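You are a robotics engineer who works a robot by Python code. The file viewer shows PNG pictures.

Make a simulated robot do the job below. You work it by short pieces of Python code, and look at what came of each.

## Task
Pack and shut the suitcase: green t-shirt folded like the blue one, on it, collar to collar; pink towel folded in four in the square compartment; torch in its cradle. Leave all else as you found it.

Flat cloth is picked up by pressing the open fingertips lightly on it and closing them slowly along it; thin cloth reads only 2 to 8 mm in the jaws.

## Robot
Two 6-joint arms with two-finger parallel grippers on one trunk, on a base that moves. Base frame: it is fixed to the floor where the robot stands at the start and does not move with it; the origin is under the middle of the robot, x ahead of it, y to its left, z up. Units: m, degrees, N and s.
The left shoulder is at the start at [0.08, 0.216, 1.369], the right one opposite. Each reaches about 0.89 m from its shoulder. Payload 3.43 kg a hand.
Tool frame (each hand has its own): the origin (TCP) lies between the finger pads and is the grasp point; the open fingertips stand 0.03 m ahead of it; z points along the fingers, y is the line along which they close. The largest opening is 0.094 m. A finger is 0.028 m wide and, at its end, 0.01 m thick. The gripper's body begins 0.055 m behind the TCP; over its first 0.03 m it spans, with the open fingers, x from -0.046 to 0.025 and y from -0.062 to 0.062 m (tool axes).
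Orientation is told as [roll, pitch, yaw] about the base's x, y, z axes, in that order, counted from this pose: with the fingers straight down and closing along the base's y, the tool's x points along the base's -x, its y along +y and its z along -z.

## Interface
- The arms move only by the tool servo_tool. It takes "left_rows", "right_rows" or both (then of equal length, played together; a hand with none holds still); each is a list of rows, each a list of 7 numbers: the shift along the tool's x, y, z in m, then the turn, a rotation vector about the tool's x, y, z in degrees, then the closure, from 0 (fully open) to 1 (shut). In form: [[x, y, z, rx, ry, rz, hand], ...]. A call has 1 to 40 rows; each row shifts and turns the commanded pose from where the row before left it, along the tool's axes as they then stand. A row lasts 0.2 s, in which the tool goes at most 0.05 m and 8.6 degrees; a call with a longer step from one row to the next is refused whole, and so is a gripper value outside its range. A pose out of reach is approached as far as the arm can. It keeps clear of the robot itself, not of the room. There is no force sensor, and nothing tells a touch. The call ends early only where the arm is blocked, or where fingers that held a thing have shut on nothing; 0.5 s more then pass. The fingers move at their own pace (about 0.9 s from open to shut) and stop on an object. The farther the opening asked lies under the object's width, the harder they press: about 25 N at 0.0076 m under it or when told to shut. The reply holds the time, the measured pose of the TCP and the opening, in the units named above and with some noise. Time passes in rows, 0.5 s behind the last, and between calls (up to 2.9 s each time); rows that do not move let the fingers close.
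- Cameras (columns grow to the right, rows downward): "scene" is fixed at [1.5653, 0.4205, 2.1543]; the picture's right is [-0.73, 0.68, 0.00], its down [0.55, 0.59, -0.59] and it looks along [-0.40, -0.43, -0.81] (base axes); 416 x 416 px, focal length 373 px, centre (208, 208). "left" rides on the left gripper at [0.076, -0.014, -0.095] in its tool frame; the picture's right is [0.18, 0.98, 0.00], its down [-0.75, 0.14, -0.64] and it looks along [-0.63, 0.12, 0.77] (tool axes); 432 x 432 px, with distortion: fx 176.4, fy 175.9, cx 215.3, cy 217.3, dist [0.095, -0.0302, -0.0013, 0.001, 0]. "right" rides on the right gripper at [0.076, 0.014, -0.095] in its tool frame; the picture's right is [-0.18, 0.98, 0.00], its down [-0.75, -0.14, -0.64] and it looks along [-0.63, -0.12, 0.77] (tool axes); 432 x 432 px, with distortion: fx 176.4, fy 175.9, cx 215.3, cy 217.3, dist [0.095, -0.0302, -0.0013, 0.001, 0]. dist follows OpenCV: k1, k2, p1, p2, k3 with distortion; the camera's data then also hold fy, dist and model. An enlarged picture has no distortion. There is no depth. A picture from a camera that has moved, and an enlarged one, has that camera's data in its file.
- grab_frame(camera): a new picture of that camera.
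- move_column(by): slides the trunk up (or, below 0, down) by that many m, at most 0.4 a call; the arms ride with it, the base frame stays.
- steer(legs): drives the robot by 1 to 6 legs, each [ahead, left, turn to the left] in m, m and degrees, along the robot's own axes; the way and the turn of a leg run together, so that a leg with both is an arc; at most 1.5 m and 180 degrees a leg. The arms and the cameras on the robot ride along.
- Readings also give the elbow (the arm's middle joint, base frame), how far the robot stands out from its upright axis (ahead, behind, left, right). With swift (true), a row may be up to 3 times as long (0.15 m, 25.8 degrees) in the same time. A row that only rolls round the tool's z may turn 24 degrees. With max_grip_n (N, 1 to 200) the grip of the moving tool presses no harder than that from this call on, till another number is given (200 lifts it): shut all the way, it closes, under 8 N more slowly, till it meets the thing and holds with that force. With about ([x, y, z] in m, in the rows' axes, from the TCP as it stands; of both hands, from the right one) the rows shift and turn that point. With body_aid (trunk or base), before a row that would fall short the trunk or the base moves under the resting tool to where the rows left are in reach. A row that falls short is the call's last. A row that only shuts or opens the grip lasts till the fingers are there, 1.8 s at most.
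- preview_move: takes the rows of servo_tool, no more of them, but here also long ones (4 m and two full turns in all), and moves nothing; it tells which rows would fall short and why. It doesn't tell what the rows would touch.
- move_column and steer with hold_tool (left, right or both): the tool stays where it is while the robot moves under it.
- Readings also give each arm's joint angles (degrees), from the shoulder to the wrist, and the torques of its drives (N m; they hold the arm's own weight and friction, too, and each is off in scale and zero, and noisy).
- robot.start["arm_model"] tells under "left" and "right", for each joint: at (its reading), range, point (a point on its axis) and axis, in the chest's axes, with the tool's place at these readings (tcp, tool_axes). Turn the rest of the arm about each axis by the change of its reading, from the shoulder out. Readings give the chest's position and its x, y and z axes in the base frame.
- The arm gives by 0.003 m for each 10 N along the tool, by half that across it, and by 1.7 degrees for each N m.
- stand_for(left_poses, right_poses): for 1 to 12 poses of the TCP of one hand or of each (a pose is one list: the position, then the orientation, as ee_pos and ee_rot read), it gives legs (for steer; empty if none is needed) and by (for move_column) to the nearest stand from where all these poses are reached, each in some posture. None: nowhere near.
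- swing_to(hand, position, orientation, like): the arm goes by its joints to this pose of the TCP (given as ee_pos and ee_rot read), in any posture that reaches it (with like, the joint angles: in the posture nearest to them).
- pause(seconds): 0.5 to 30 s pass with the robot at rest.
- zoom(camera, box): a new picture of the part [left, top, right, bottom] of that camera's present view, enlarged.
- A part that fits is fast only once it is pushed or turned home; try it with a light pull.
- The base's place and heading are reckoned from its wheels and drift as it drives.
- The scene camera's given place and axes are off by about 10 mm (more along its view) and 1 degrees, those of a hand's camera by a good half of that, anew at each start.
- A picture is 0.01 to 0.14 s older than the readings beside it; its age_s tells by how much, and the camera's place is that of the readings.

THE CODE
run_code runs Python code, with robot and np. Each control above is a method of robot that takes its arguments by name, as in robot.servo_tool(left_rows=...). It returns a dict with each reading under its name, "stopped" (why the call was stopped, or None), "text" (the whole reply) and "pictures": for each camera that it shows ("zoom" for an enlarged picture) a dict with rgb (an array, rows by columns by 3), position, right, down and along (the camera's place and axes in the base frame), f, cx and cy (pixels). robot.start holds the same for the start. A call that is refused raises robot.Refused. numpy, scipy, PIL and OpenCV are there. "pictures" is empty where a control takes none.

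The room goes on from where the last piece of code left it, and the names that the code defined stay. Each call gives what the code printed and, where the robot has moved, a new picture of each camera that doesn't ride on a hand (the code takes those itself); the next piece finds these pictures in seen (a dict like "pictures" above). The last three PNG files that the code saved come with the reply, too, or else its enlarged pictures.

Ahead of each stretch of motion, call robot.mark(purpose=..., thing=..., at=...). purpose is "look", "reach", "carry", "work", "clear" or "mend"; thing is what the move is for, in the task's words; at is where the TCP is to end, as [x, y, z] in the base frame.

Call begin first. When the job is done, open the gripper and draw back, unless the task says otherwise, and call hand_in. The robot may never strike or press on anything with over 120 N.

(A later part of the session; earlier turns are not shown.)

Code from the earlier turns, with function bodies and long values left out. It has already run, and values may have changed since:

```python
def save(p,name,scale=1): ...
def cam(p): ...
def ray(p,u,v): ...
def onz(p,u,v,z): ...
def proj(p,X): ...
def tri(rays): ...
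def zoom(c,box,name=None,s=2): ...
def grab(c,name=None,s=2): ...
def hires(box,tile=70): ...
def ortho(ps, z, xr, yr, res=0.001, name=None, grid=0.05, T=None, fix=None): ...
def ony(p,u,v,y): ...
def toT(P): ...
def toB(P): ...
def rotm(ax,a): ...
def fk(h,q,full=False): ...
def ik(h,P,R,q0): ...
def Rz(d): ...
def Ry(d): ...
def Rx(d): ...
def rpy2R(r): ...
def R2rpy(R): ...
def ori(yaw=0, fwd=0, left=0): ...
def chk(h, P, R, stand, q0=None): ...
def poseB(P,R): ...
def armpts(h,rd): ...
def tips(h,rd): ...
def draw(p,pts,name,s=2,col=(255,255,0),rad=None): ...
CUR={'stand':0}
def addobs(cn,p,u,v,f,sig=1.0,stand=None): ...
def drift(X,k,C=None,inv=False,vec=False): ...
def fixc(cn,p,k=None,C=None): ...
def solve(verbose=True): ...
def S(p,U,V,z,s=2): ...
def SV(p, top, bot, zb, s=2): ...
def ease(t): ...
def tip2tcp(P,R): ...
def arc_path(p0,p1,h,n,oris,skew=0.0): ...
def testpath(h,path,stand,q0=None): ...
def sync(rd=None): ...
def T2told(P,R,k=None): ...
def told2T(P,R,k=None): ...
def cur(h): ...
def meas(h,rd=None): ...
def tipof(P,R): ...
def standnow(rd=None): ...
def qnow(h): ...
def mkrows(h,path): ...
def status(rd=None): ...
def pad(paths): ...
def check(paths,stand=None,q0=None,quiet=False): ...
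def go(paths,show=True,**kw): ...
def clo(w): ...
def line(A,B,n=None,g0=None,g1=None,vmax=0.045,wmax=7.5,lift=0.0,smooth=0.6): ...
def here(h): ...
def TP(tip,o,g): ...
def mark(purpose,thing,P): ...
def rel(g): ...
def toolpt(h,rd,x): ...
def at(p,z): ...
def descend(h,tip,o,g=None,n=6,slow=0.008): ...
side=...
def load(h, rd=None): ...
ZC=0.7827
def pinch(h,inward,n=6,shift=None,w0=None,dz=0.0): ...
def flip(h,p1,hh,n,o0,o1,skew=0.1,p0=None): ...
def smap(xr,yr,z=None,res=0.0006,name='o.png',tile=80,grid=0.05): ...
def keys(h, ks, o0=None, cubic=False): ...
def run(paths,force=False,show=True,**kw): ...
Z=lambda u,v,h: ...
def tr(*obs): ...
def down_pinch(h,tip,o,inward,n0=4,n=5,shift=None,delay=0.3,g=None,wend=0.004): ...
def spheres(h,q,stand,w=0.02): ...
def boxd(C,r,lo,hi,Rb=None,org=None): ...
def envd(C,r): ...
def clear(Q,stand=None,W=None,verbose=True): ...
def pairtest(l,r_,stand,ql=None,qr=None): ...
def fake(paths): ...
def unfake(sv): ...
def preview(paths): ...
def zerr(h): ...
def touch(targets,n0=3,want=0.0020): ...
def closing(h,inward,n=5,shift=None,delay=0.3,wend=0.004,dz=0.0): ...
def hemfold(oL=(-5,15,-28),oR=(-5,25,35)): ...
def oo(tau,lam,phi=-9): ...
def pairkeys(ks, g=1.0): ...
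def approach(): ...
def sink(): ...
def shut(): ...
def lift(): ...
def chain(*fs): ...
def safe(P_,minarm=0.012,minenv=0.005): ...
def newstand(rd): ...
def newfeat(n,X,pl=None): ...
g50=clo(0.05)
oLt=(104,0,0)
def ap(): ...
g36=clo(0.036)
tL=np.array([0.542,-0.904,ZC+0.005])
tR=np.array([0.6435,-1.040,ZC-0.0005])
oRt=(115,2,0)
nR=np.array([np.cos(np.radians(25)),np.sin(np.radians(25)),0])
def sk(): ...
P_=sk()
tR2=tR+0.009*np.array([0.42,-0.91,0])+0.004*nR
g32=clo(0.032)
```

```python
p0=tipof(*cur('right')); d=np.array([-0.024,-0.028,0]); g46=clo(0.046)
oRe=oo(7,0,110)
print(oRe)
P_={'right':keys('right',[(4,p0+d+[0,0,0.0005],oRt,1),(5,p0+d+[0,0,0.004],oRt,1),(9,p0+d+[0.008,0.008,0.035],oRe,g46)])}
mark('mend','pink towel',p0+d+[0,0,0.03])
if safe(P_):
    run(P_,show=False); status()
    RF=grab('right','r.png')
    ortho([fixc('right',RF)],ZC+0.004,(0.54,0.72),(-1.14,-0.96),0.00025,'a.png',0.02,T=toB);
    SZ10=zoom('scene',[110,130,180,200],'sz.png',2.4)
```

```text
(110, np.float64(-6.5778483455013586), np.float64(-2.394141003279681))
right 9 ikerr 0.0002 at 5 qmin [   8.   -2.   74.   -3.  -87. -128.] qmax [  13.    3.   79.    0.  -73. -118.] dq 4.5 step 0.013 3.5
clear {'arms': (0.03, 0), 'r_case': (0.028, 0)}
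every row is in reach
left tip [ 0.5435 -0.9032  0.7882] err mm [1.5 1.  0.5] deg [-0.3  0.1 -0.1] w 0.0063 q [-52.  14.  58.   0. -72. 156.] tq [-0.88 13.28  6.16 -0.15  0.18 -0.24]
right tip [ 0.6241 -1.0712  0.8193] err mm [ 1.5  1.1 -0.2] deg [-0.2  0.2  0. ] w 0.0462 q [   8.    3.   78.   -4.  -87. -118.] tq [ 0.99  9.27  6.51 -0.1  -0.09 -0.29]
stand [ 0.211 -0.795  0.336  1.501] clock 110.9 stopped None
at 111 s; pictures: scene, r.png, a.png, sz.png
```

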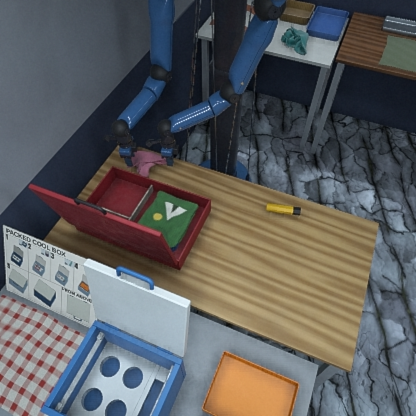

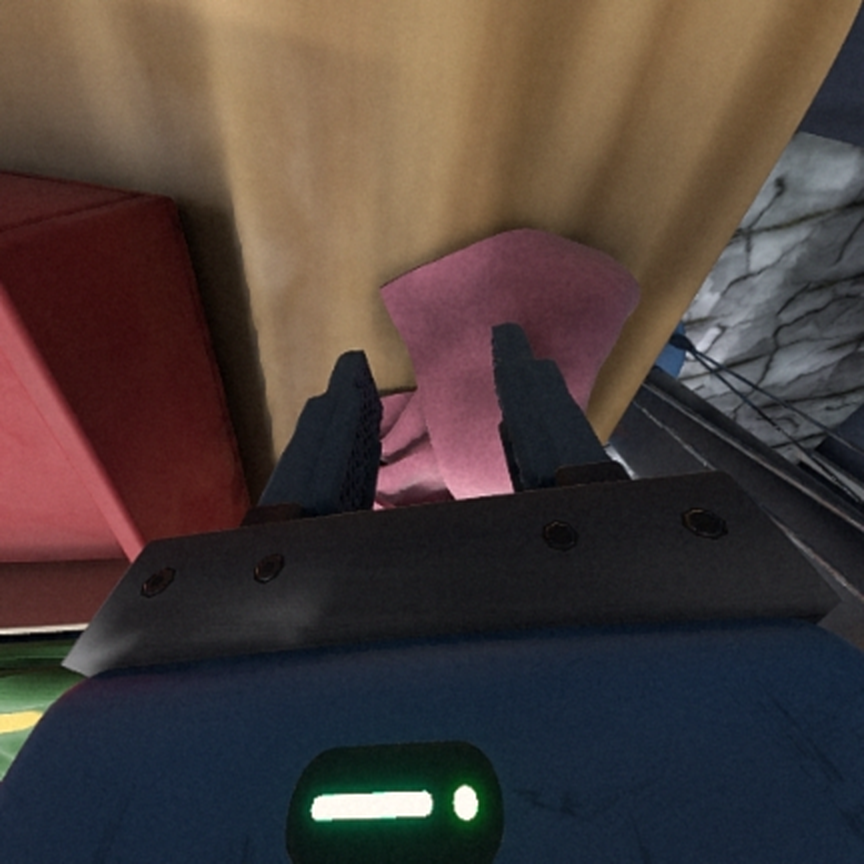

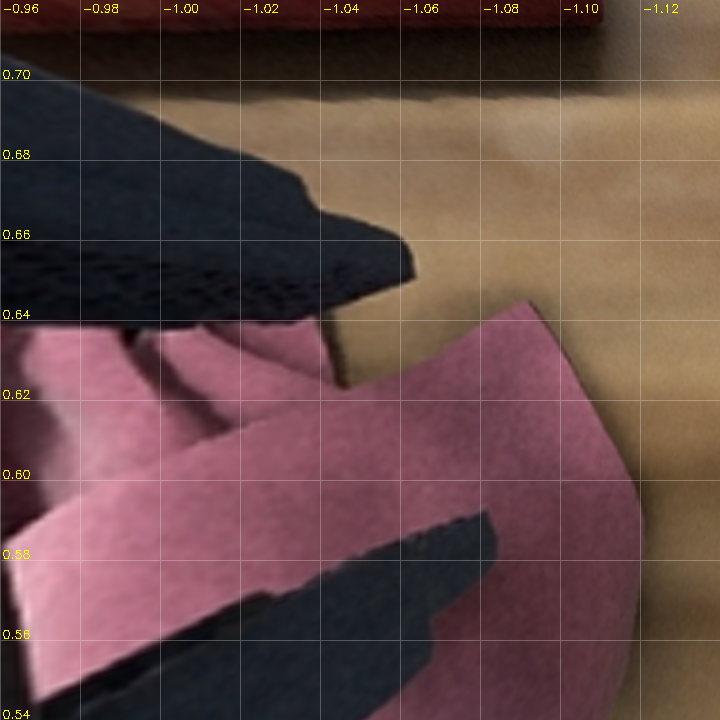

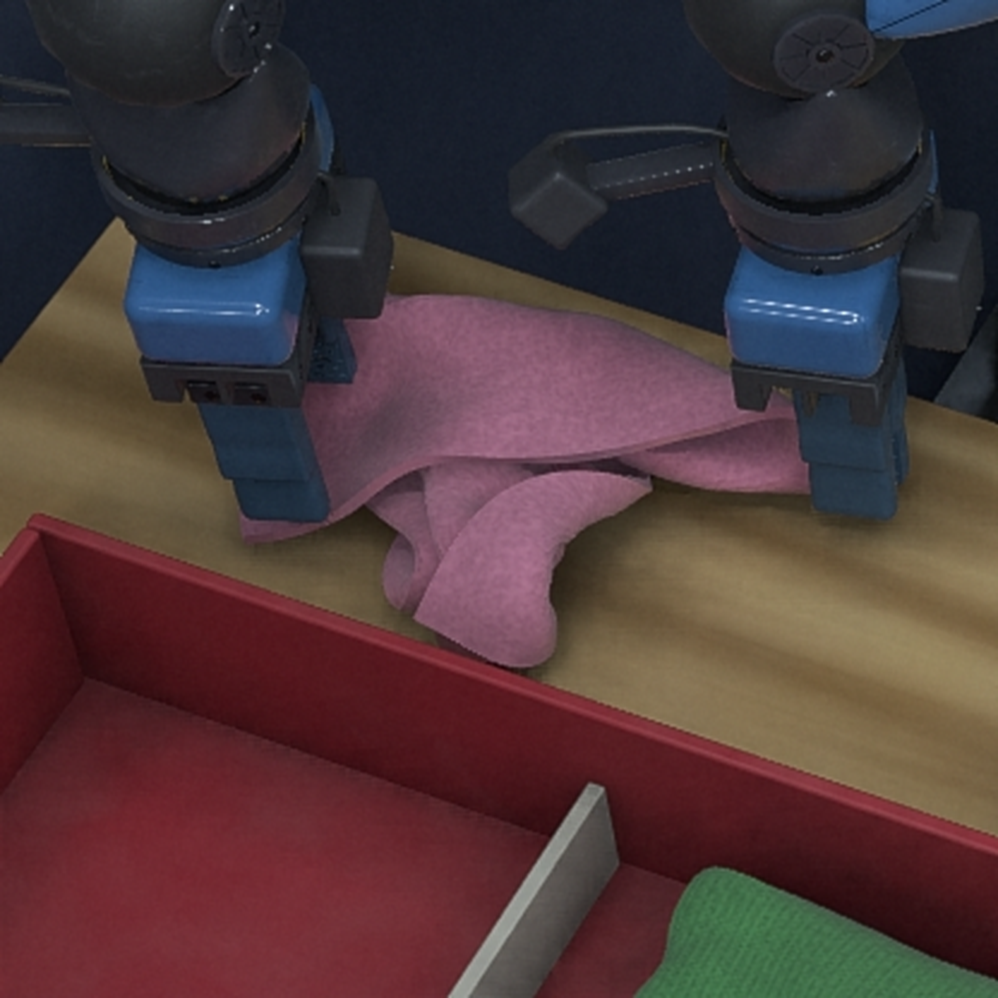

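```python
oRe=oo(7.5,0,120); nR=np.array([np.cos(np.radians(30)),np.sin(np.radians(30)),0])
tR=np.array([0.619,-1.089,0.7835])
P_={'right':keys('right',[(3,tR+[0,0,0.007],oRe,g46),(5,tR,oRe,g46)])}
mark('reach','pink towel',tR+[0,0,0.03])
if safe(P_):
    run(P_,show=False); status()
    a=zoom('right',[110,60,330,280])
    if zerr('right')<0.004:
        go({'right':closing('right',-nR,n=6,wend=0.01,dz=0.0012)})
    side([a,zoom('right',[110,60,330,280])],'h.png')
```

```text
right 5 ikerr 0.0001 at 0 qmin [   9.    3.   69.   -5.  -85. -129.] qmax [  10.    5.   76.   -4.  -79. -121.] dq 5.4 step 0.015 4.8
clear {'arms': (0.033, 0), 'r_case': (0.026, 4)}
every row is in reach
left tip [ 0.5433 -0.9031  0.7882] err mm [1.3 1.1 0.5] deg [-0.3  0.  -0.1] w 0.0063 q [-52.  14.  58.   0. -72. 156.] tq [-1.01 12.61  5.28 -0.02  0.04 -0.18]
right tip [ 0.6199 -1.088   0.7847] err mm [1.  1.  1.2] deg [-0.   0.2 -0.1] w 0.0462 q [  10.    5.   69.   -5.  -80. -129.] tq [ 0.41  9.5   5.87 -0.26  0.1  -0.22]
stand [ 0.21  -0.795  0.341  1.501] clock 112.1 stopped None
left tip [ 0.5434 -0.903   0.7882] err mm [1.4 1.2 0.5] deg [-0.3  0.  -0.1] w 0.0063 q [-52.  14.  58.   0. -72. 156.] tq [-1.02 12.74  5.82 -0.11  0.   -0.16]
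right tip [ 0.6061 -1.0969  0.7866] err mm [2.7 1.  1.9] deg [0.2 0.1 0. ] w 0.0066 q [  12.    2.   72.   -5.  -80. -131.] tq [ 0.86  6.48  4.88 -0.46 -0.23 -0.26]
stand [ 0.21  -0.795  0.341  1.501] clock 119.1 stopped None
at 119 s; pictures: scene, h.png
```

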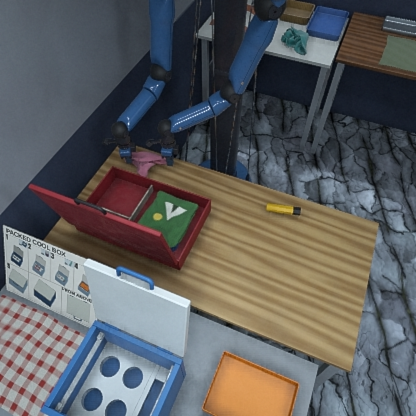

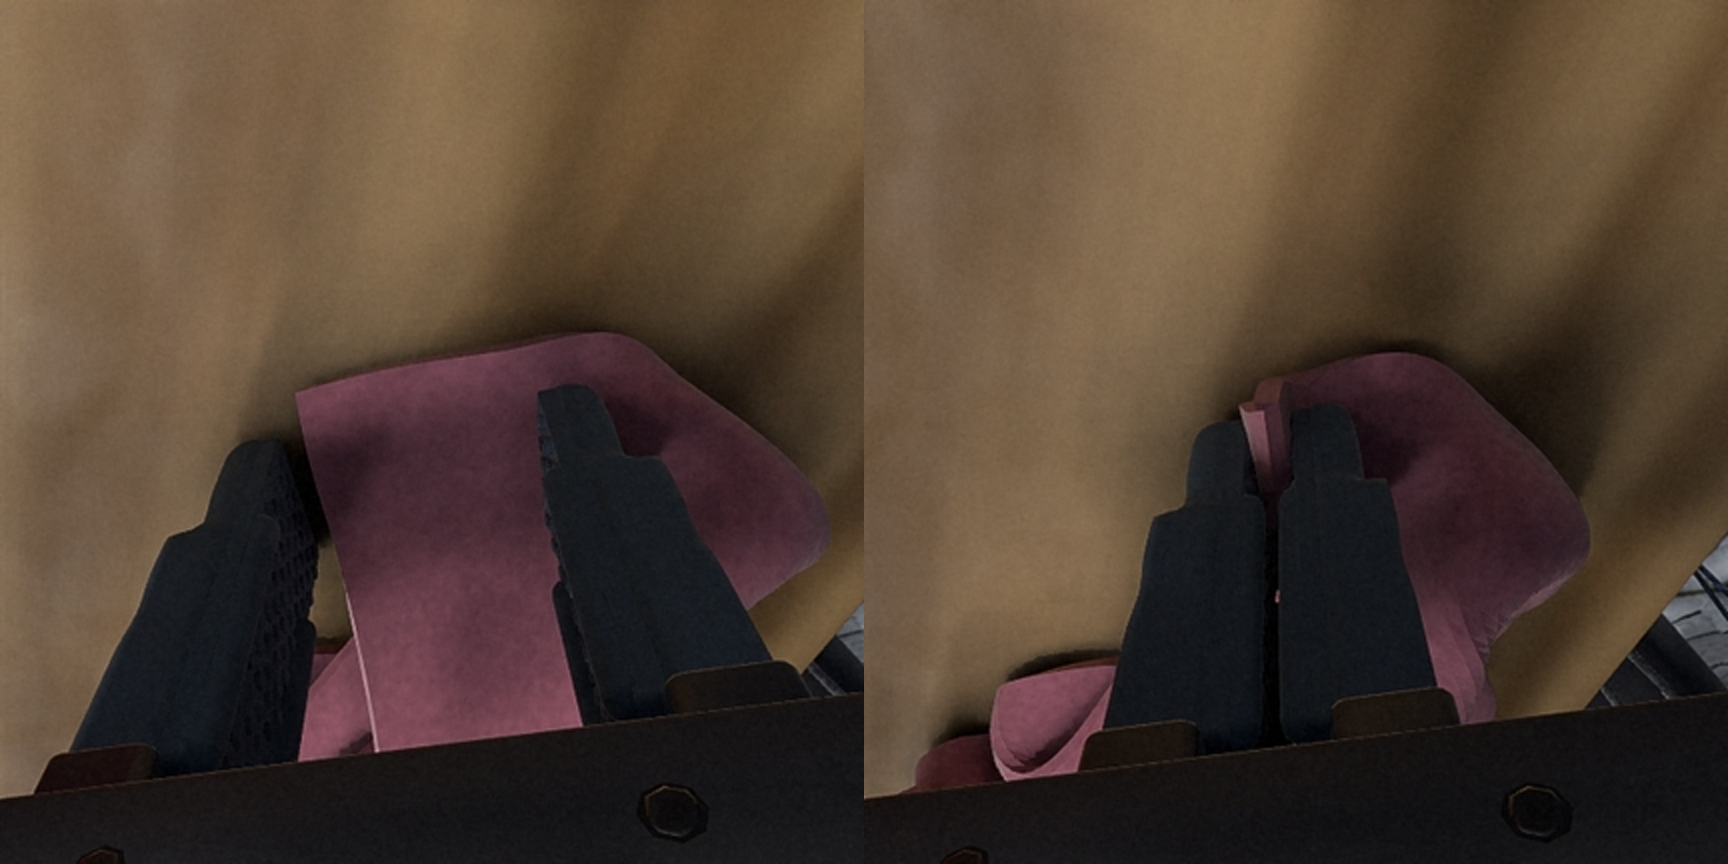

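```python
c=(tipof(*cur('left'))+tipof(*cur('right')))/2; print(c)
K=pairkeys([(4,c+[0.0,0.005,0.07],104,-3,0,0,2,0.203),(10,(0.60,-0.96,0.99),98,-22,-22,4,8,0.203),(17,(0.68,-0.86,1.14),90,-48,-48,8,12,0.205)])
P_={h:keys(h,K[h]) for h in K}
mark('work','pink towel',(0.68,-0.86,1.16))
if safe(P_):
    run(P_,show=False); status()
    SZ12=zoom('scene',[100,85,210,195],'sz.png',2.4)
    LG=grab('left');RG=grab('right');side([LG,RG],'i.png')
```

```text
[ 0.57270577 -1.001       0.7862    ]
left 17 ikerr 0.0001 at 16 qmin [-54.  -8.  60. -22. -94. 120.] qmax [-35.  13. 134.  -0. -73. 157.] dq 6.3 step 0.037 5.2
right 17 ikerr 0.0002 at 16 qmin [  -1.  -18.   75.   -4.  -94. -130.] qmax [ 22.   1. 141.  19. -76. -87.] dq 6.9 step 0.034 6.0
clear {'arms': (0.05, 0), 'r_case': (0.046, 0)}
every row is in reach
left tip [ 0.6821 -0.7567  1.1398] err mm [ 2.1  0.7 -0.2] deg [0.1 0.1 0. ] w 0.003 q [-35.  -8. 134. -19. -81. 119.] tq [-1.12  6.68  6.98 -0.43  0.83 -0.21]
right tip [ 0.6817 -0.9607  1.1391] err mm [ 1.8  1.8 -0.8] deg [0.  0.3 0.1] w 0.0045 q [ -1. -16. 141.  10. -76. -87.] tq [ 0.71  4.33  7.39  0.06  0.83 -0.28]
stand [ 0.211 -0.795  0.341  1.501] clock 123.4 stopped None
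at 124 s; pictures: scene, sz.png, i.png
```

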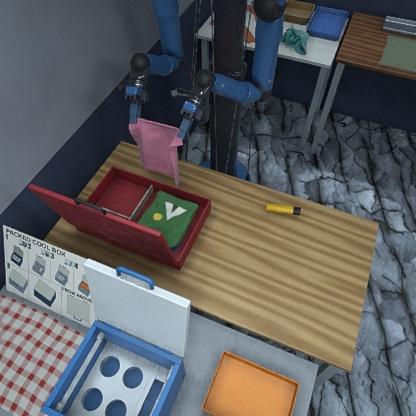

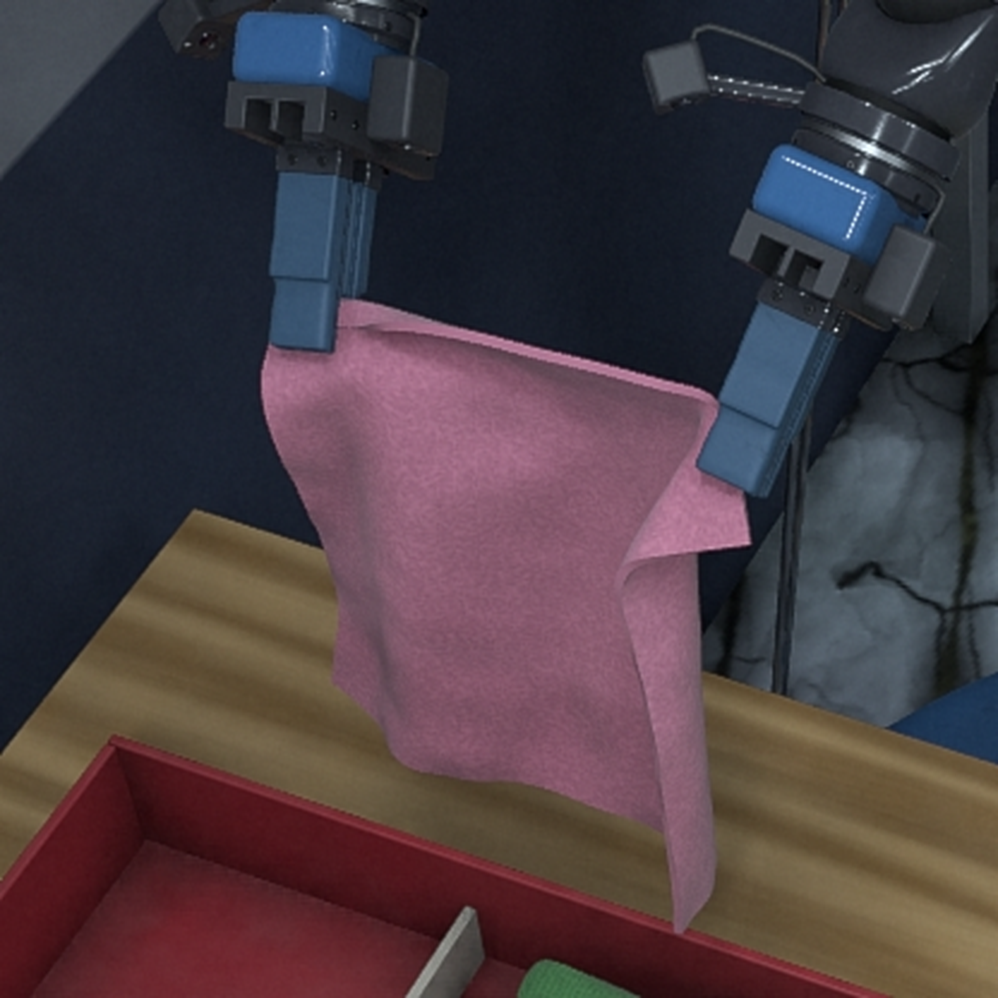

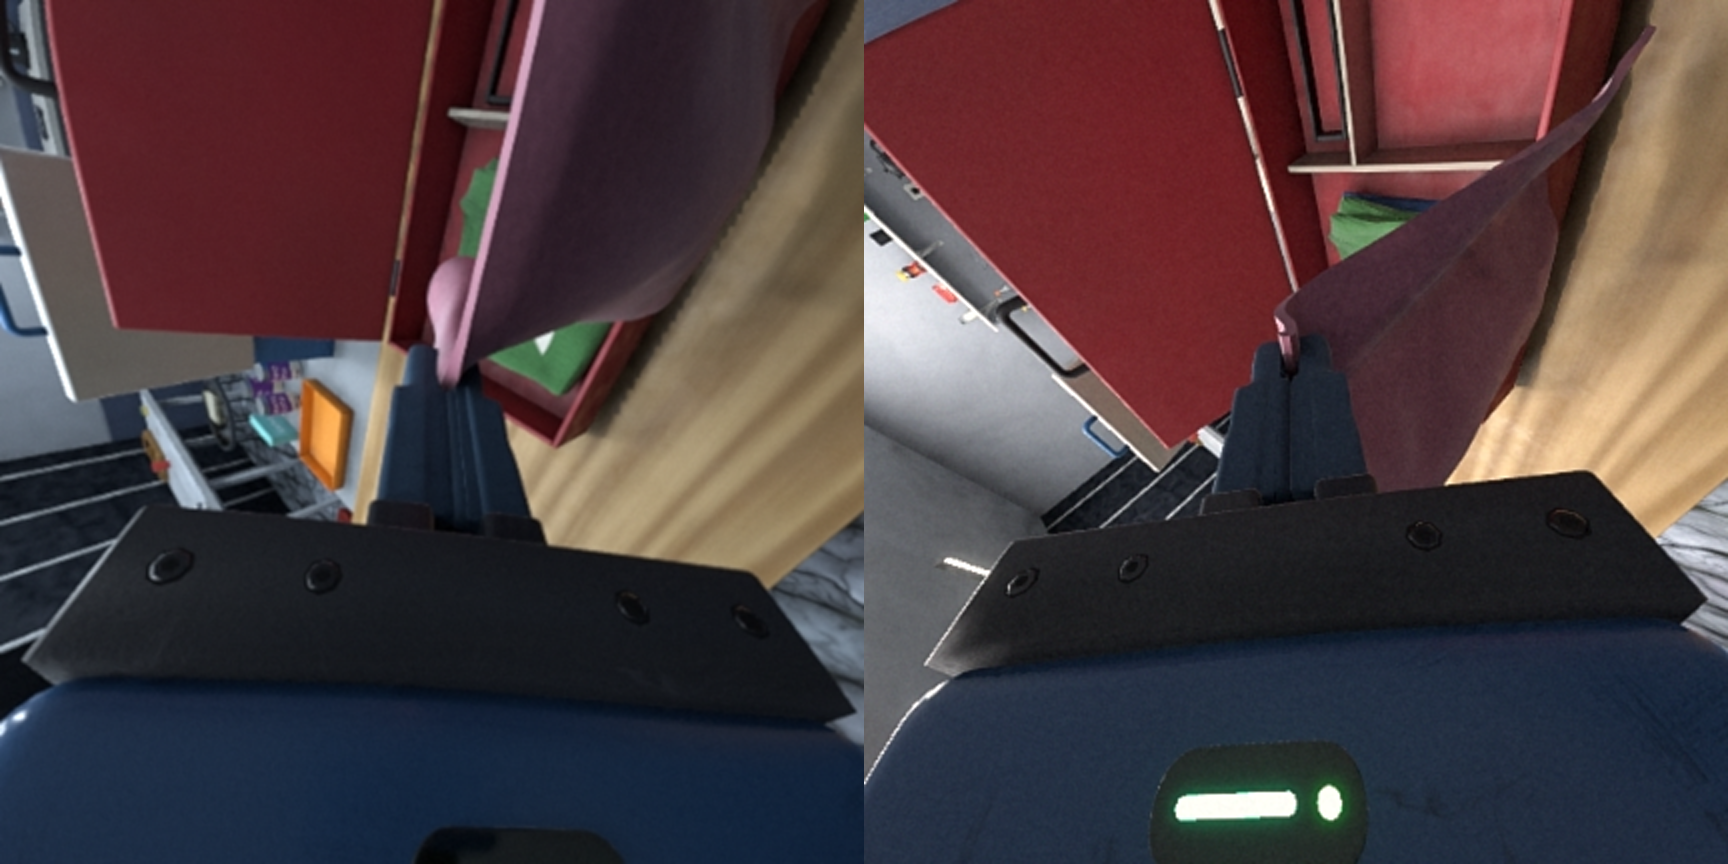

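```python
k=CUR['stand']
for nm,p in {'BL':(680,932),'BR':(333,680),'C2':(750,545)}.items():
    o,d=ray(fixc('scene',SZ12),p[0]/2.4,p[1]/2.4); o=toT(o); d=toT(d)
    print(nm,[(o+d*(u-o[0])/d[0]).round(3) for u in (0.68,0.70,0.72,0.74)])
print('BR',tr(('scene',SZ12,k,333,680,2.4),('right',RG,k,790,27,2)))
# cradle from the right camera, for later
RGz=zoom('right',[180,0,280,100],'rz.png',2); kG=k
mark('carry','pink towel',(0.80,-0.46,1.16))
rd=robot.steer(legs=[[0.135,0.40,0.0]]); newstand(rd); status(); rdD=rd
SZ13=zoom('scene',[170,140,290,260],'sz.png',2.4)
LH=grab('left');RH=grab('right');side([LH,RH],'i.png')
```

```text
BL [array([ 0.68 , -0.809,  0.804]), array([ 0.7  , -0.796,  0.834]), array([ 0.72 , -0.784,  0.863]), array([ 0.74 , -0.771,  0.892])]
BR [array([ 0.68 , -0.991,  0.912]), array([ 0.7  , -0.975,  0.939]), array([ 0.72 , -0.959,  0.966]), array([ 0.74 , -0.942,  0.993])]
C2 [array([ 0.68 , -0.751,  1.102]), array([ 0.7  , -0.74 ,  1.124]), array([ 0.72 , -0.729,  1.147]), array([ 0.74 , -0.718,  1.17 ])]
BR (array([ 0.667, -0.994,  0.117]), array([0.0057, 0.0057]))
left tip [ 0.8127 -0.3529  1.1398] err mm [0. 0. 0.] deg [0. 0. 0.] w 0.003 q [-35.  -8. 134. -19. -81. 119.] tq [-1.08  8.07  6.88 -0.62  0.8  -0.1 ]
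right tip [ 0.8132 -0.5574  1.1394] err mm [0. 0. 0.] deg [0. 0. 0.] w 0.0045 q [ -1. -16. 141.  10. -76. -87.] tq [ 1.01  3.51  7.41  0.15  0.94 -0.29]
stand [ 0.341 -0.393  0.485  1.501] clock 126.8 stopped None
at 128 s; pictures: scene, rz.png, sz.png, i.png
```

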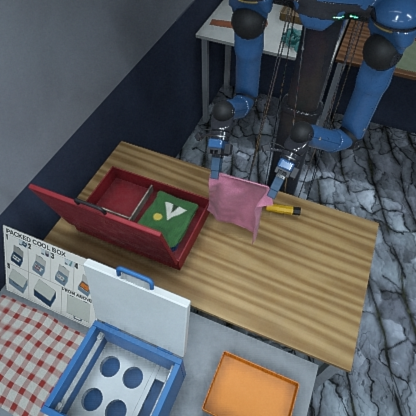

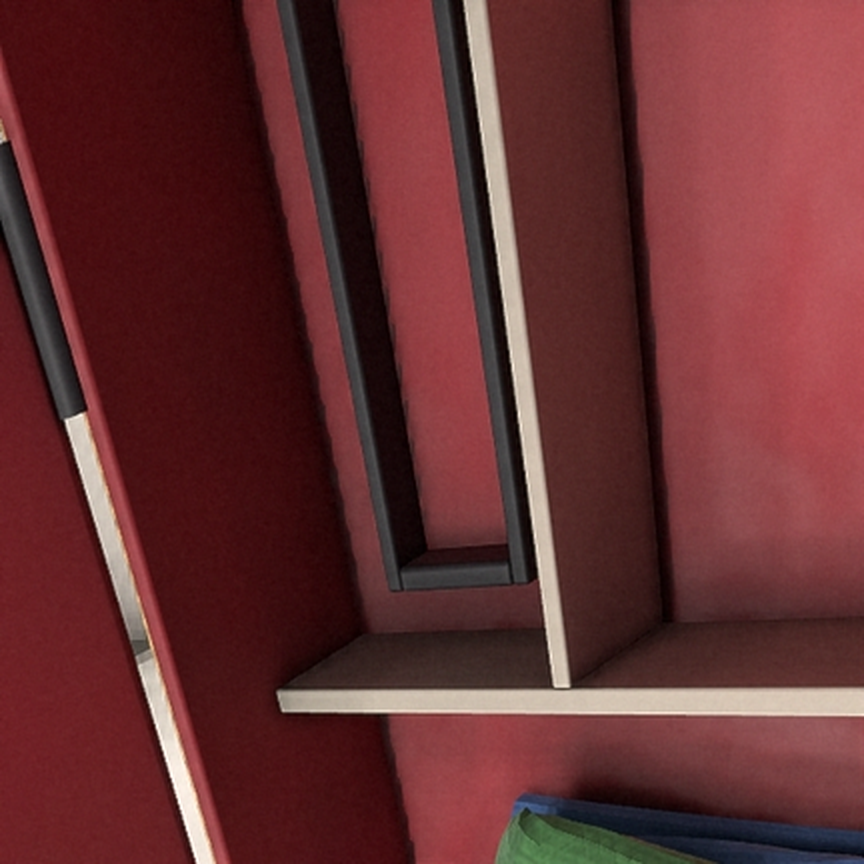

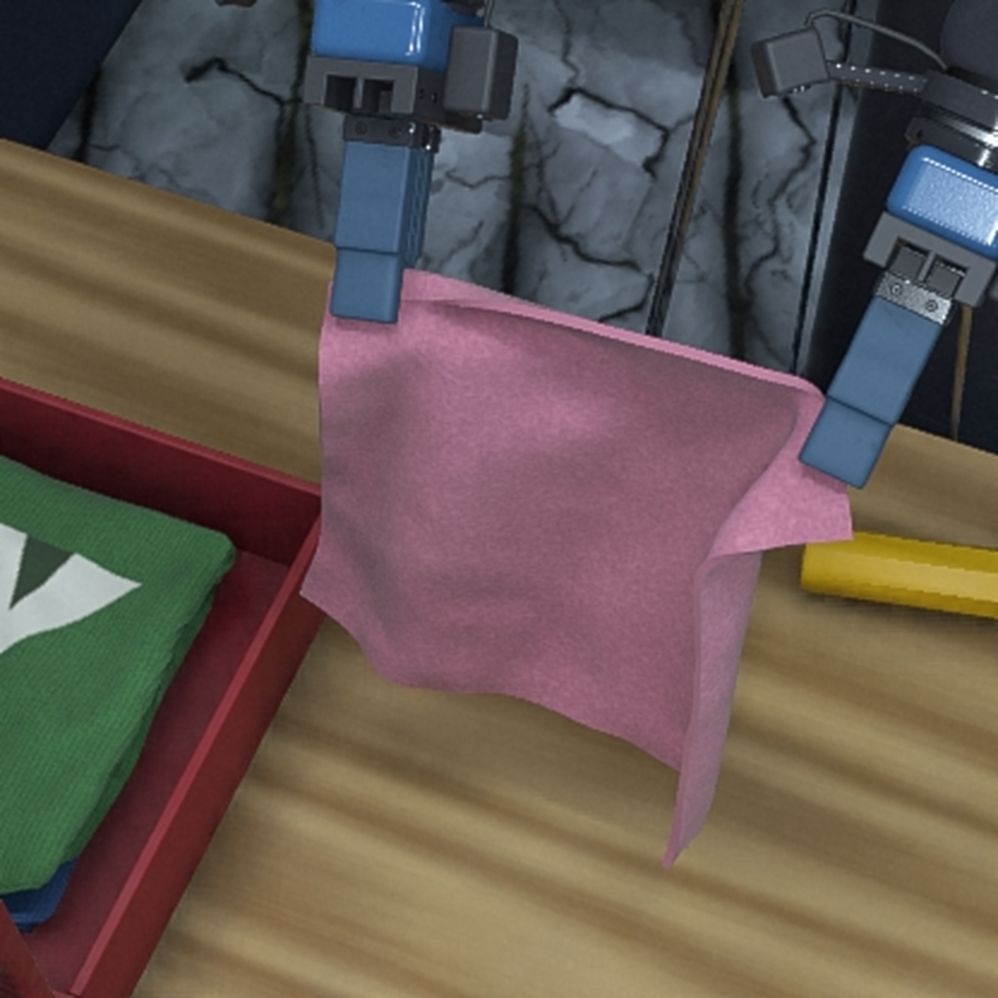

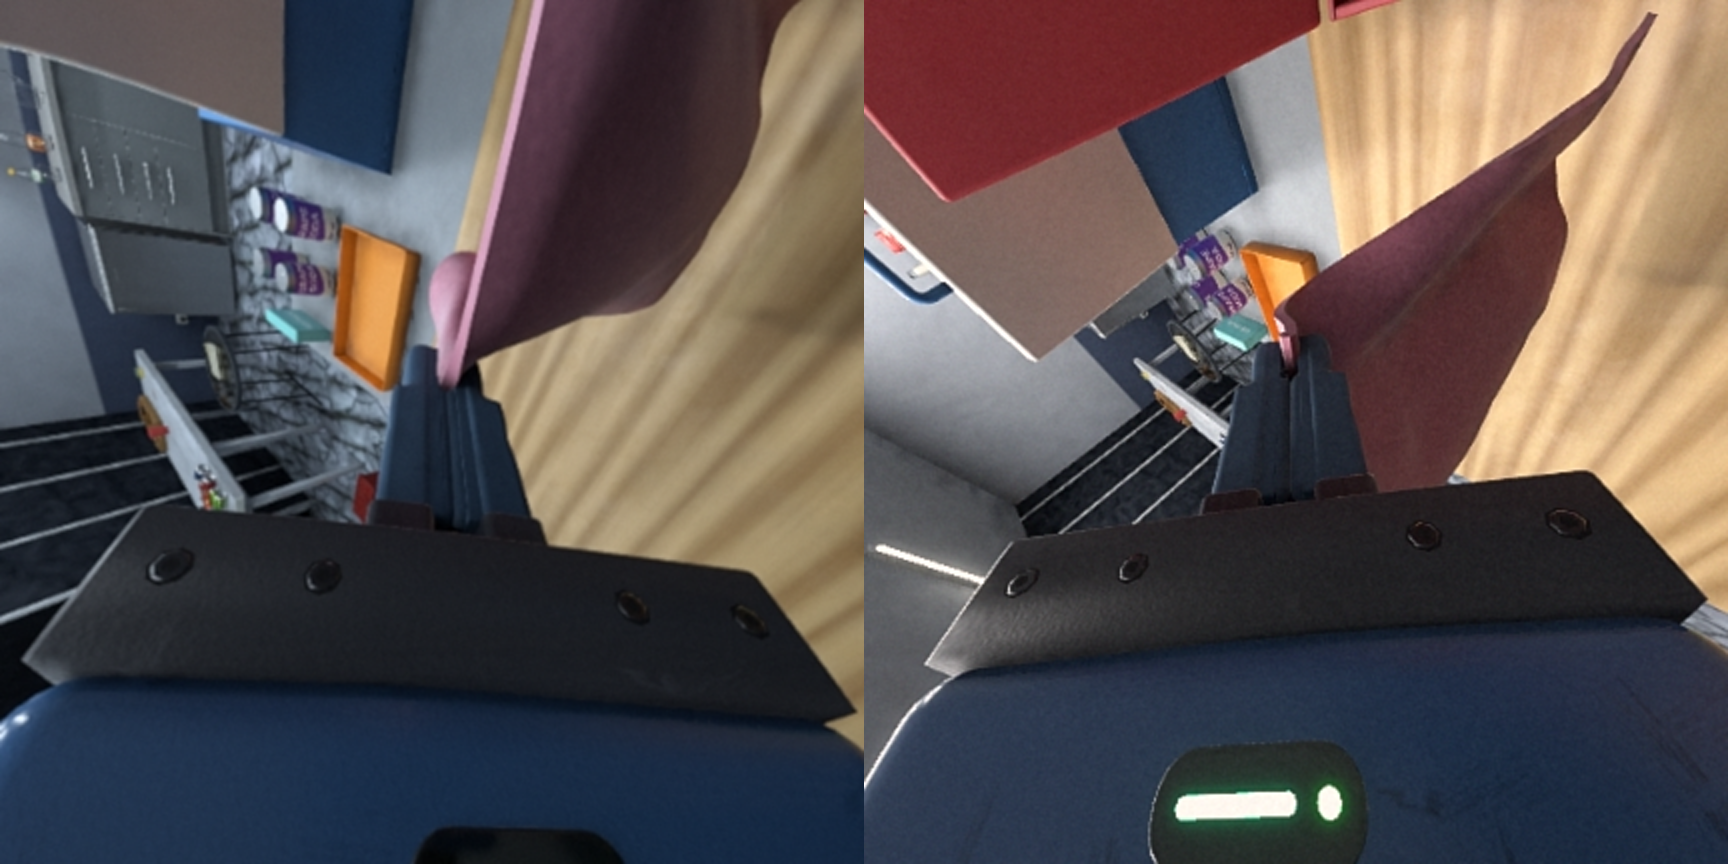

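```python
envd0=envd
TORCH={'on':True,'a':np.array([0.608,-0.372,0.80]),'b':np.array([0.577,-0.257,0.80])}
def envd(C,r):
    D=envd0(C,r)
    if TORCH['on']:
        a,b=TORCH['a'],TORCH['b']; t=np.clip((C-a)@(b-a)/((b-a)@(b-a)),0,1)
        D['torch']=(np.linalg.norm(C-a-t[:,None]*(b-a),axis=1)-r-0.023).min()
    return D
K=pairkeys([(6,(0.97,-0.35,1.10),90,-48,-48,0,14,0.202),(9,(1.02,-0.325,1.045),90,-48,-48,-8,16,0.202),(12,(0.985,-0.37,1.005),90,-48,-48,-14,18,0.202),
 (16,(0.90,-0.415,0.945),90,-46,-46,-18,20,0.202),(20,(0.81,-0.43,0.865),90,-42,-42,-20,20,0.202),(24,(0.735,-0.43,0.812),90,-36,-36,-20,20,0.202)])
P_={h:keys(h,K[h]) for h in K}
mark('work','pink towel',(0.72,-0.43,0.836))
if safe(P_):
    run(P_,show=False); status()
    _=smap((0.6,1.12),(-0.62,-0.14),z=ZC+0.004,res=0.0005)
    LI=grab('left');RI=grab('right');side([LI,RI],'i.png')
```

```text
left 24 ikerr 0.0001 at 23 qmin [-52.  -7.  74. -48. -80. 100.] qmax [-10.  13. 133.  -8. -58. 158.] dq 6.9 step 0.043 2.8
right 24 ikerr 0.0001 at 23 qmin [ -16.  -22.   88.    0.  -76. -113.] qmax [ -0.  14. 139.  34. -34. -74.] dq 7.6 step 0.043 2.0
clear {'arms': (0.039, 18), 'l_torch': (0.031, 23), 'r_case': (0.024, 20)}
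every row is in reach
left tip [ 0.7353 -0.3268  0.8115] err mm [ 0.4  2.4 -0.4] deg [-0.4  0.2 -0.1] w 0.003 q [-52.  -5.  74. -44. -68. 158.] tq [ 0.12  7.69  6.35 -0.69  0.08 -0.26]
right tip [ 0.7356 -0.5291  0.8116] err mm [ 0.6  2.1 -0.4] deg [-0.2 -0.1 -0.2] w 0.0045 q [  -0.  -22.   88.   34.  -33. -113.] tq [ 0.08  1.63  6.54  0.34  0.45 -0.23]
stand [ 0.343 -0.39   0.485  1.501] clock 133.4 stopped None
at 133 s; pictures: scene, o.png, i.png
```

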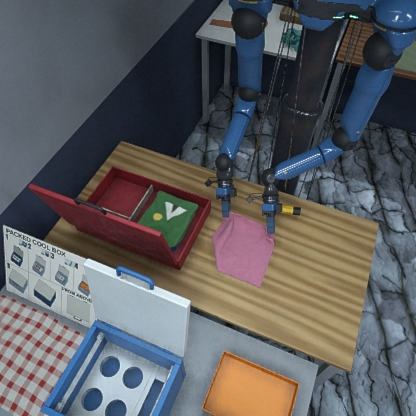

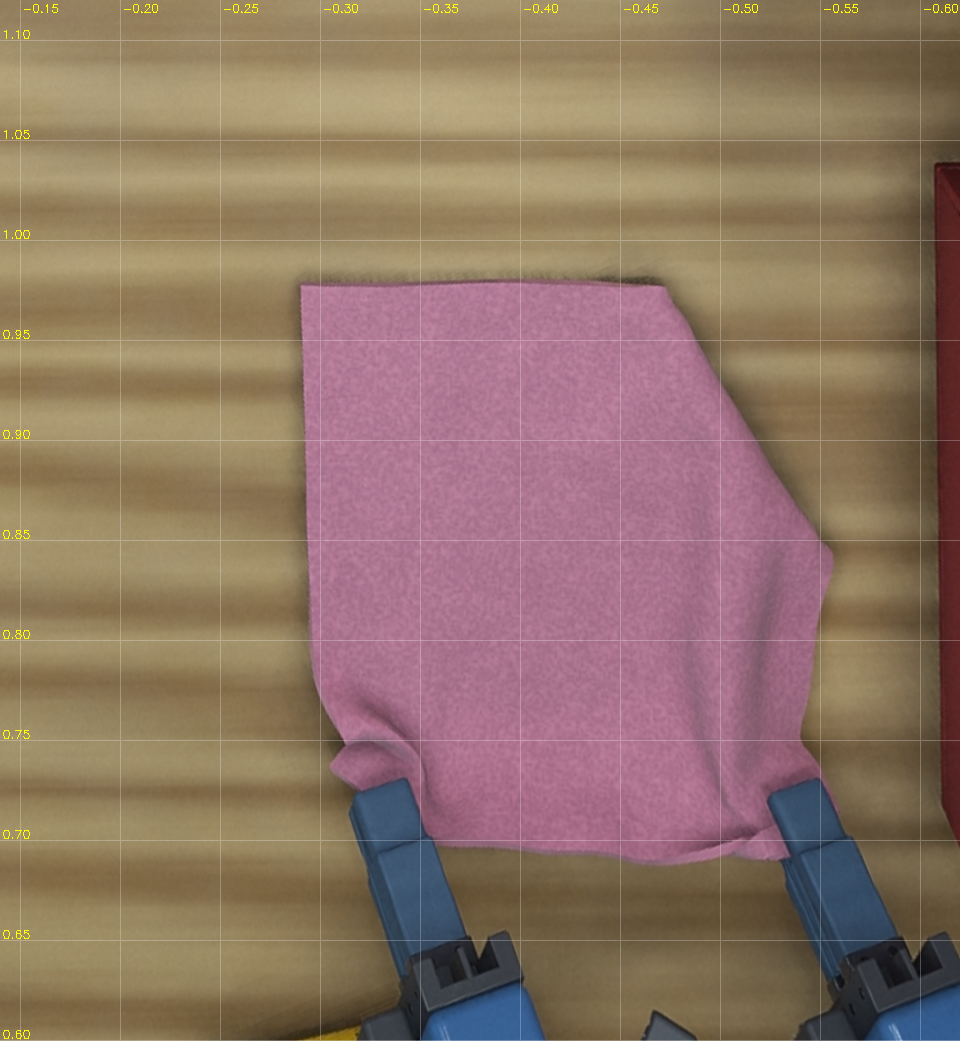

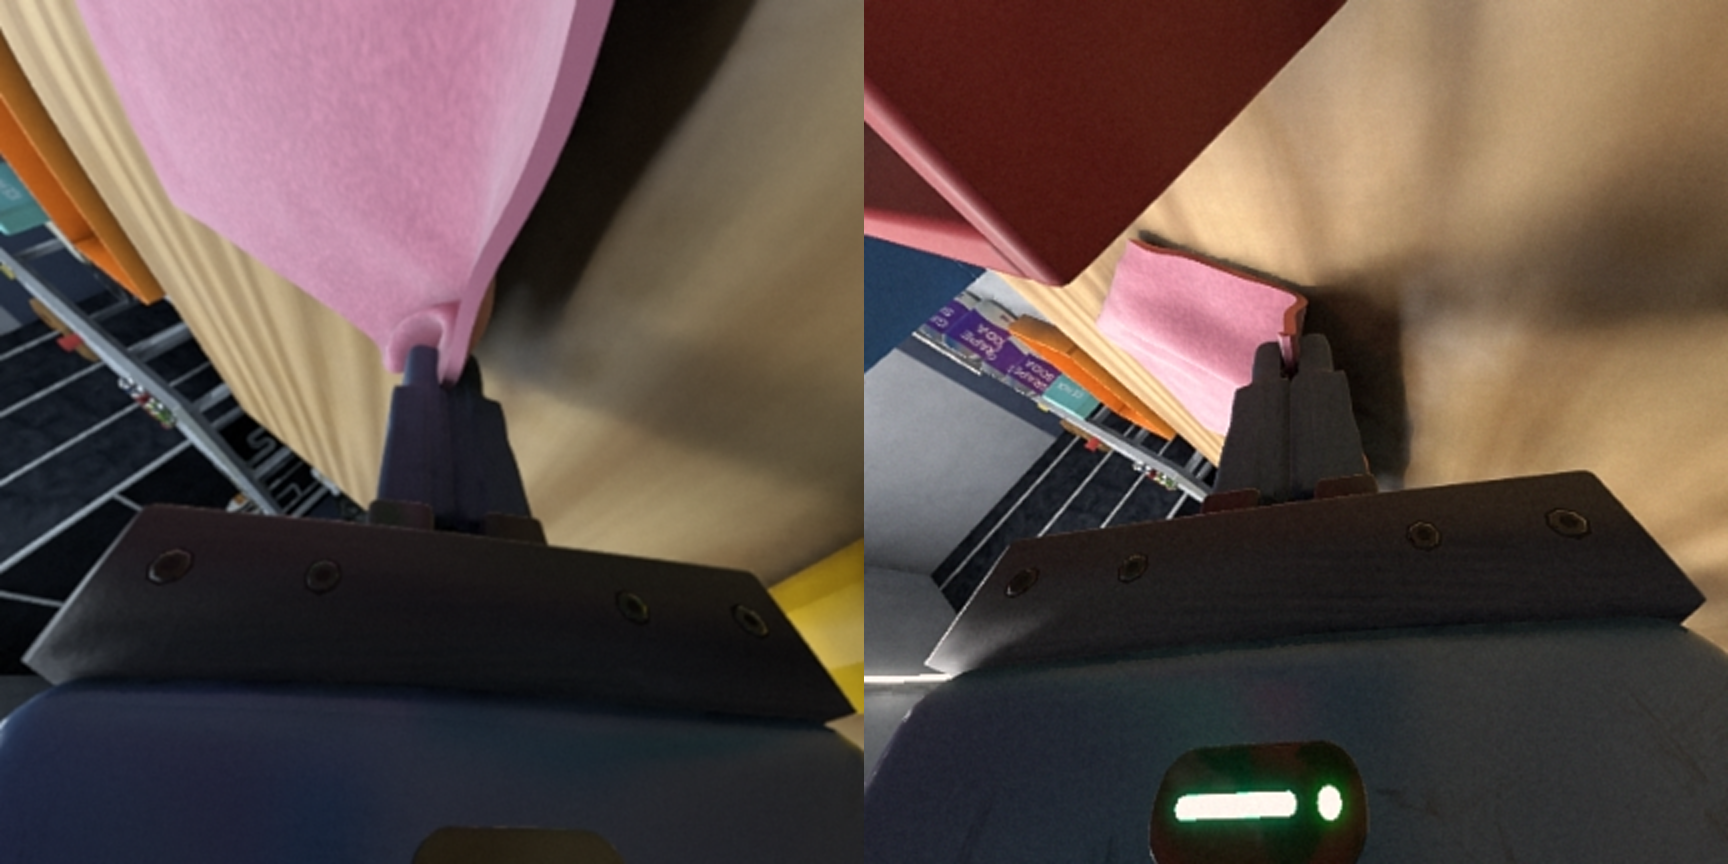

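```python
K=pairkeys([(4,(0.81,-0.425,0.885),90,-40,-40,-18,15,0.202),(9,(0.93,-0.42,1.0),90,-44,-44,-12,6,0.202),(13,(1.02,-0.42,1.052),90,-45,-45,-8,0,0.202)])
P_={h:keys(h,K[h]) for h in K}
mark('mend','pink towel',(1.0,-0.42,1.07))
if safe(P_):
    run(P_,show=False); status()
    SZ13=zoom('scene',[170,190,290,310],'sz.png',2.4)
    LH=grab('left');RH=grab('right');side([LH,RH],'i.png')
```

```text
left 13 ikerr 0.0002 at 12 qmin [-52.  -5.  75. -44. -69. 114.] qmax [-22.  19.  94. -25. -66. 157.] dq 4.8 step 0.035 1.6
right 13 ikerr 0.0002 at 12 qmin [ -11.  -22.   89.   -9.  -63. -112.] qmax [  0.  14. 104.  33. -34. -78.] dq 7.0 step 0.035 2.1
clear {'arms': (0.03, 8), 'l_torch': (0.04, 0), 'r_case': (0.033, 1)}
every row is in reach
left tip [ 1.0204 -0.3166  1.0518] err mm [ 0.3  2.3 -0.3] deg [ 0.  -0.2  0.2] w 0.003 q [-22.  19.  86. -25. -66. 114.] tq [-1.41 15.4   8.14 -0.55  0.84 -0.17]
right tip [ 1.0208 -0.519   1.0524] err mm [0.9 2.1 0.5] deg [-0.1  0.1 -0.1] w 0.0045 q [-11.  14.  93.  -9. -63. -78.] tq [ 0.67 13.81  8.04 -0.27  0.73 -0.33]
stand [ 0.342 -0.39   0.485  1.501] clock 136.6 stopped None
at 138 s; pictures: scene, sz.png, i.png
```

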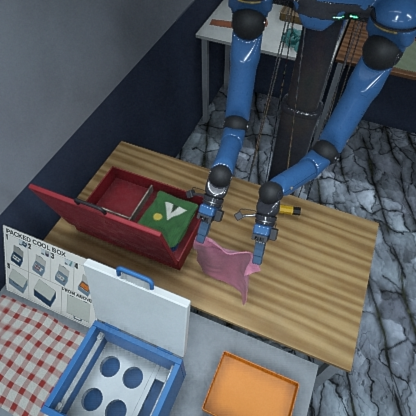

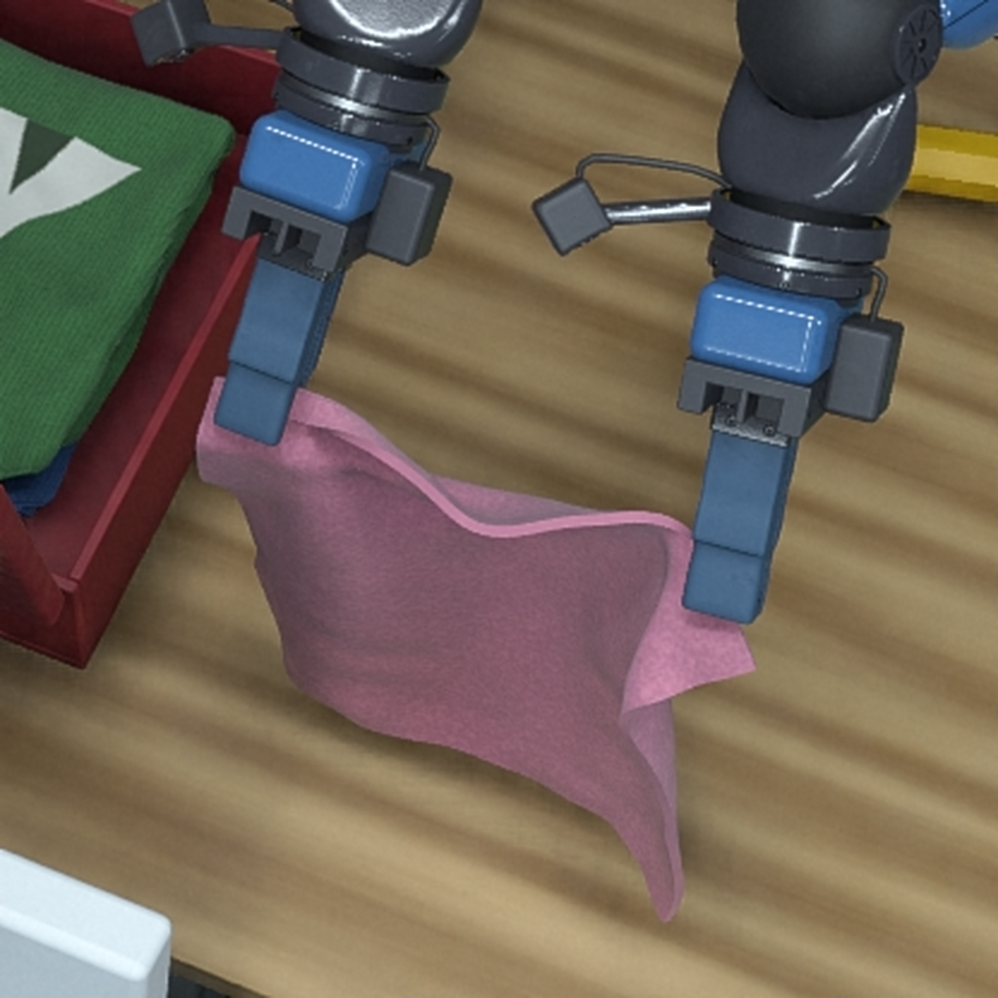

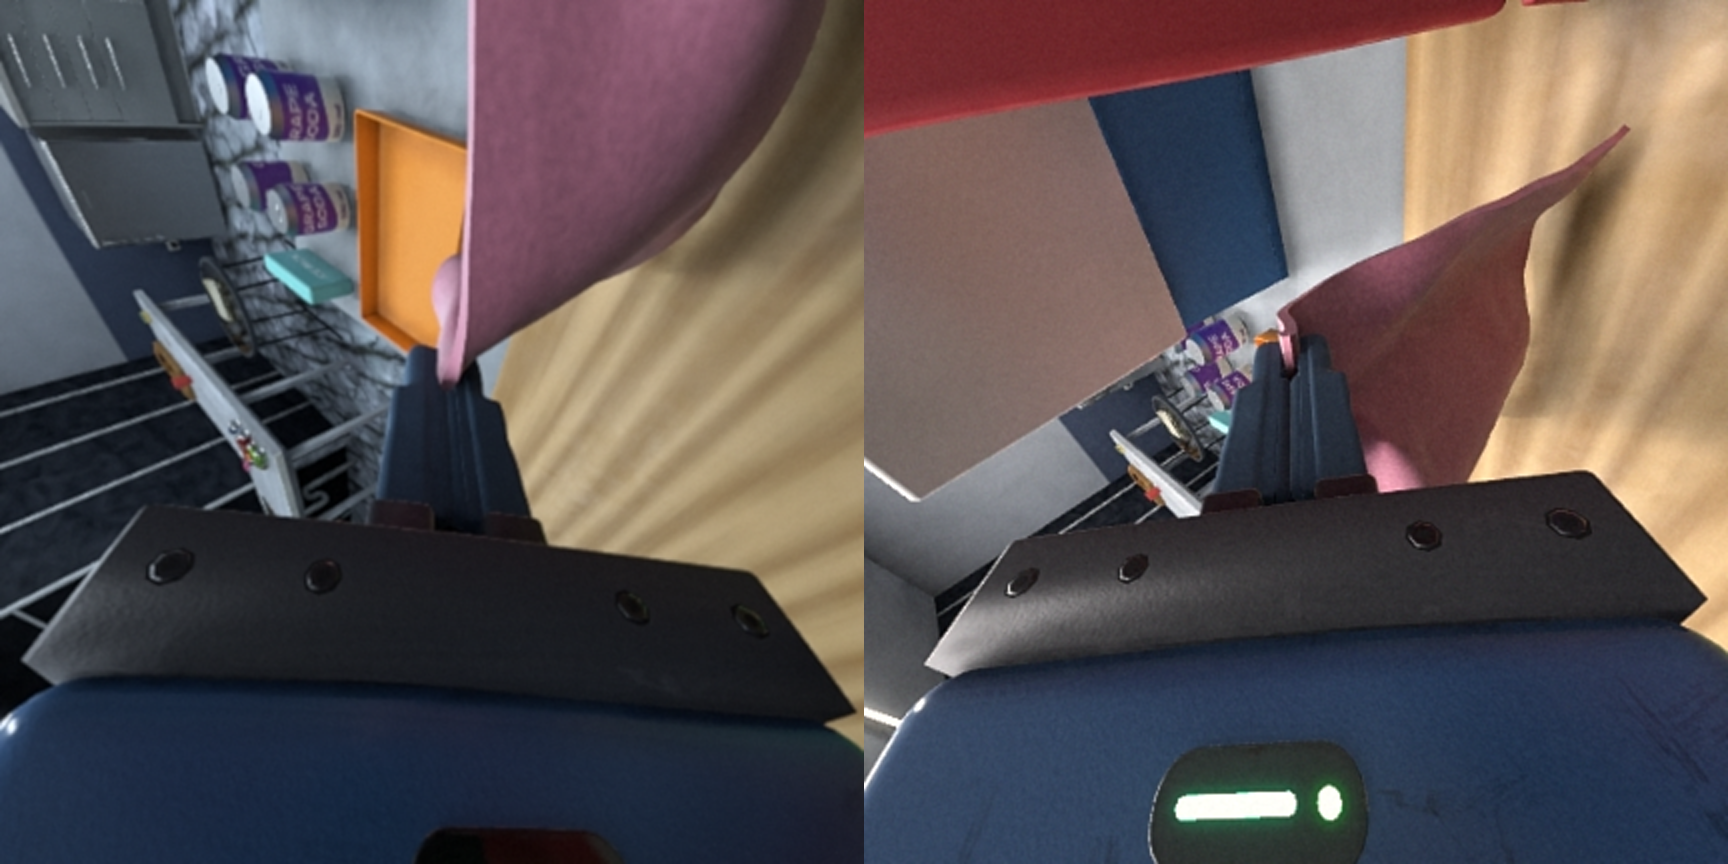

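```python
k=CUR['stand']
print('BR',tr(('scene',SZ13,k,256,560,2.4),('right',RH,k,763,127,2)))
o,d=ray(fixc('right',RH),763/2,127/2); o=toT(o); d=toT(d); print([(o+d*(z-o[2])/d[2]).round(3) for z in (0.785,0.80,0.815,0.83)])
for p in [(1528-864,235),(1530-864,335),(1470-864,485)]:
    o,d=ray(fixc('right',RH),p[0]/2,p[1]/2); o=toT(o); d=toT(d); print([(o+d*(z-o[2])/d[2]).round(3) for z in (0.785,0.80,0.815)])
print('BL',[S(SZ13,668,921,z,2.4).round(3) for z in (0.785,0.80,0.815)])
print('bottom',[S(SZ13,*p,0.80,2.4).round(3) for p in [(290,680),(370,732),(450,745),(600,810)]])
```

```text
BR (array([ 0.979, -0.549,  0.058]), array([0.0065, 0.0065]))
[array([ 0.993, -0.548,  0.785]), array([ 0.99, -0.55,  0.8 ]), array([ 0.987, -0.552,  0.815]), array([ 0.985, -0.554,  0.83 ])]
[array([ 1.034, -0.491,  0.785]), array([ 1.029, -0.495,  0.8  ]), array([ 1.024, -0.499,  0.815])]
[array([ 1.014, -0.411,  0.785]), array([ 1.01 , -0.419,  0.8  ]), array([ 1.006, -0.427,  0.815])]
[array([ 1.038, -0.191,  0.785]), array([ 1.033, -0.209,  0.8  ]), array([ 1.028, -0.226,  0.815])]
BL [array([ 1.043, -0.307,  0.785]), array([ 1.049, -0.306,  0.8  ]), array([ 1.056, -0.305,  0.815])]
bottom [array([ 1.009, -0.512,  0.8  ]), array([ 1.018, -0.466,  0.8  ]), array([ 1.009, -0.429,  0.8  ]), array([ 1.012, -0.353,  0.8  ])]
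at 138 s; pictures: none, as the robot has not moved
```

```python
K=pairkeys([(3,(1.02,-0.425,1.022),90,-45,-45,-8,0,0.209),(6,(0.985,-0.405,1.010),90,-45,-45,-8,0,0.209),(10,(0.925,-0.385,1.003),90,-45,-45,-8,0,0.209)])
P_={h:keys(h,K[h]) for h in K}
if safe(P_):
    run(P_,show=False); status()
    SZ13=zoom('scene',[180,190,300,310],'sz.png',2.4)
    LH=grab('left');RH=grab('right');side([LH,RH],'i.png')
```

```text
left 10 ikerr 0.0002 at 2 qmin [-23.   2.  81. -26. -65. 115.] qmax [-22.  19. 100. -25. -61. 117.] dq 3.8 step 0.021 0.0
right 10 ikerr 0.0002 at 2 qmin [-19.  -0.  89. -15. -62. -78.] qmax [ -9.  14. 102.  -8. -58. -68.] dq 2.9 step 0.021 0.0
clear {'arms': (0.033, 0)}
every row is in reach
left tip [ 0.9254 -0.2778  1.0022] err mm [ 0.3  2.6 -0.9] deg [ 0.  -0.2  0.2] w 0.003 q [-22.   1. 100. -25. -62. 116.] tq [-0.69 10.43  8.57 -0.45  0.74 -0.18]
right tip [ 0.9258 -0.4873  1.0027] err mm [ 0.9  2.2 -0.2] deg [-0.1  0.1 -0.1] w 0.0045 q [-19.   0. 102. -16. -60. -68.] tq [ 0.78 10.26  7.81 -0.37  0.72 -0.36]
stand [ 0.343 -0.39   0.485  1.501] clock 143.1 stopped None
at 144 s; pictures: scene, sz.png, i.png
```

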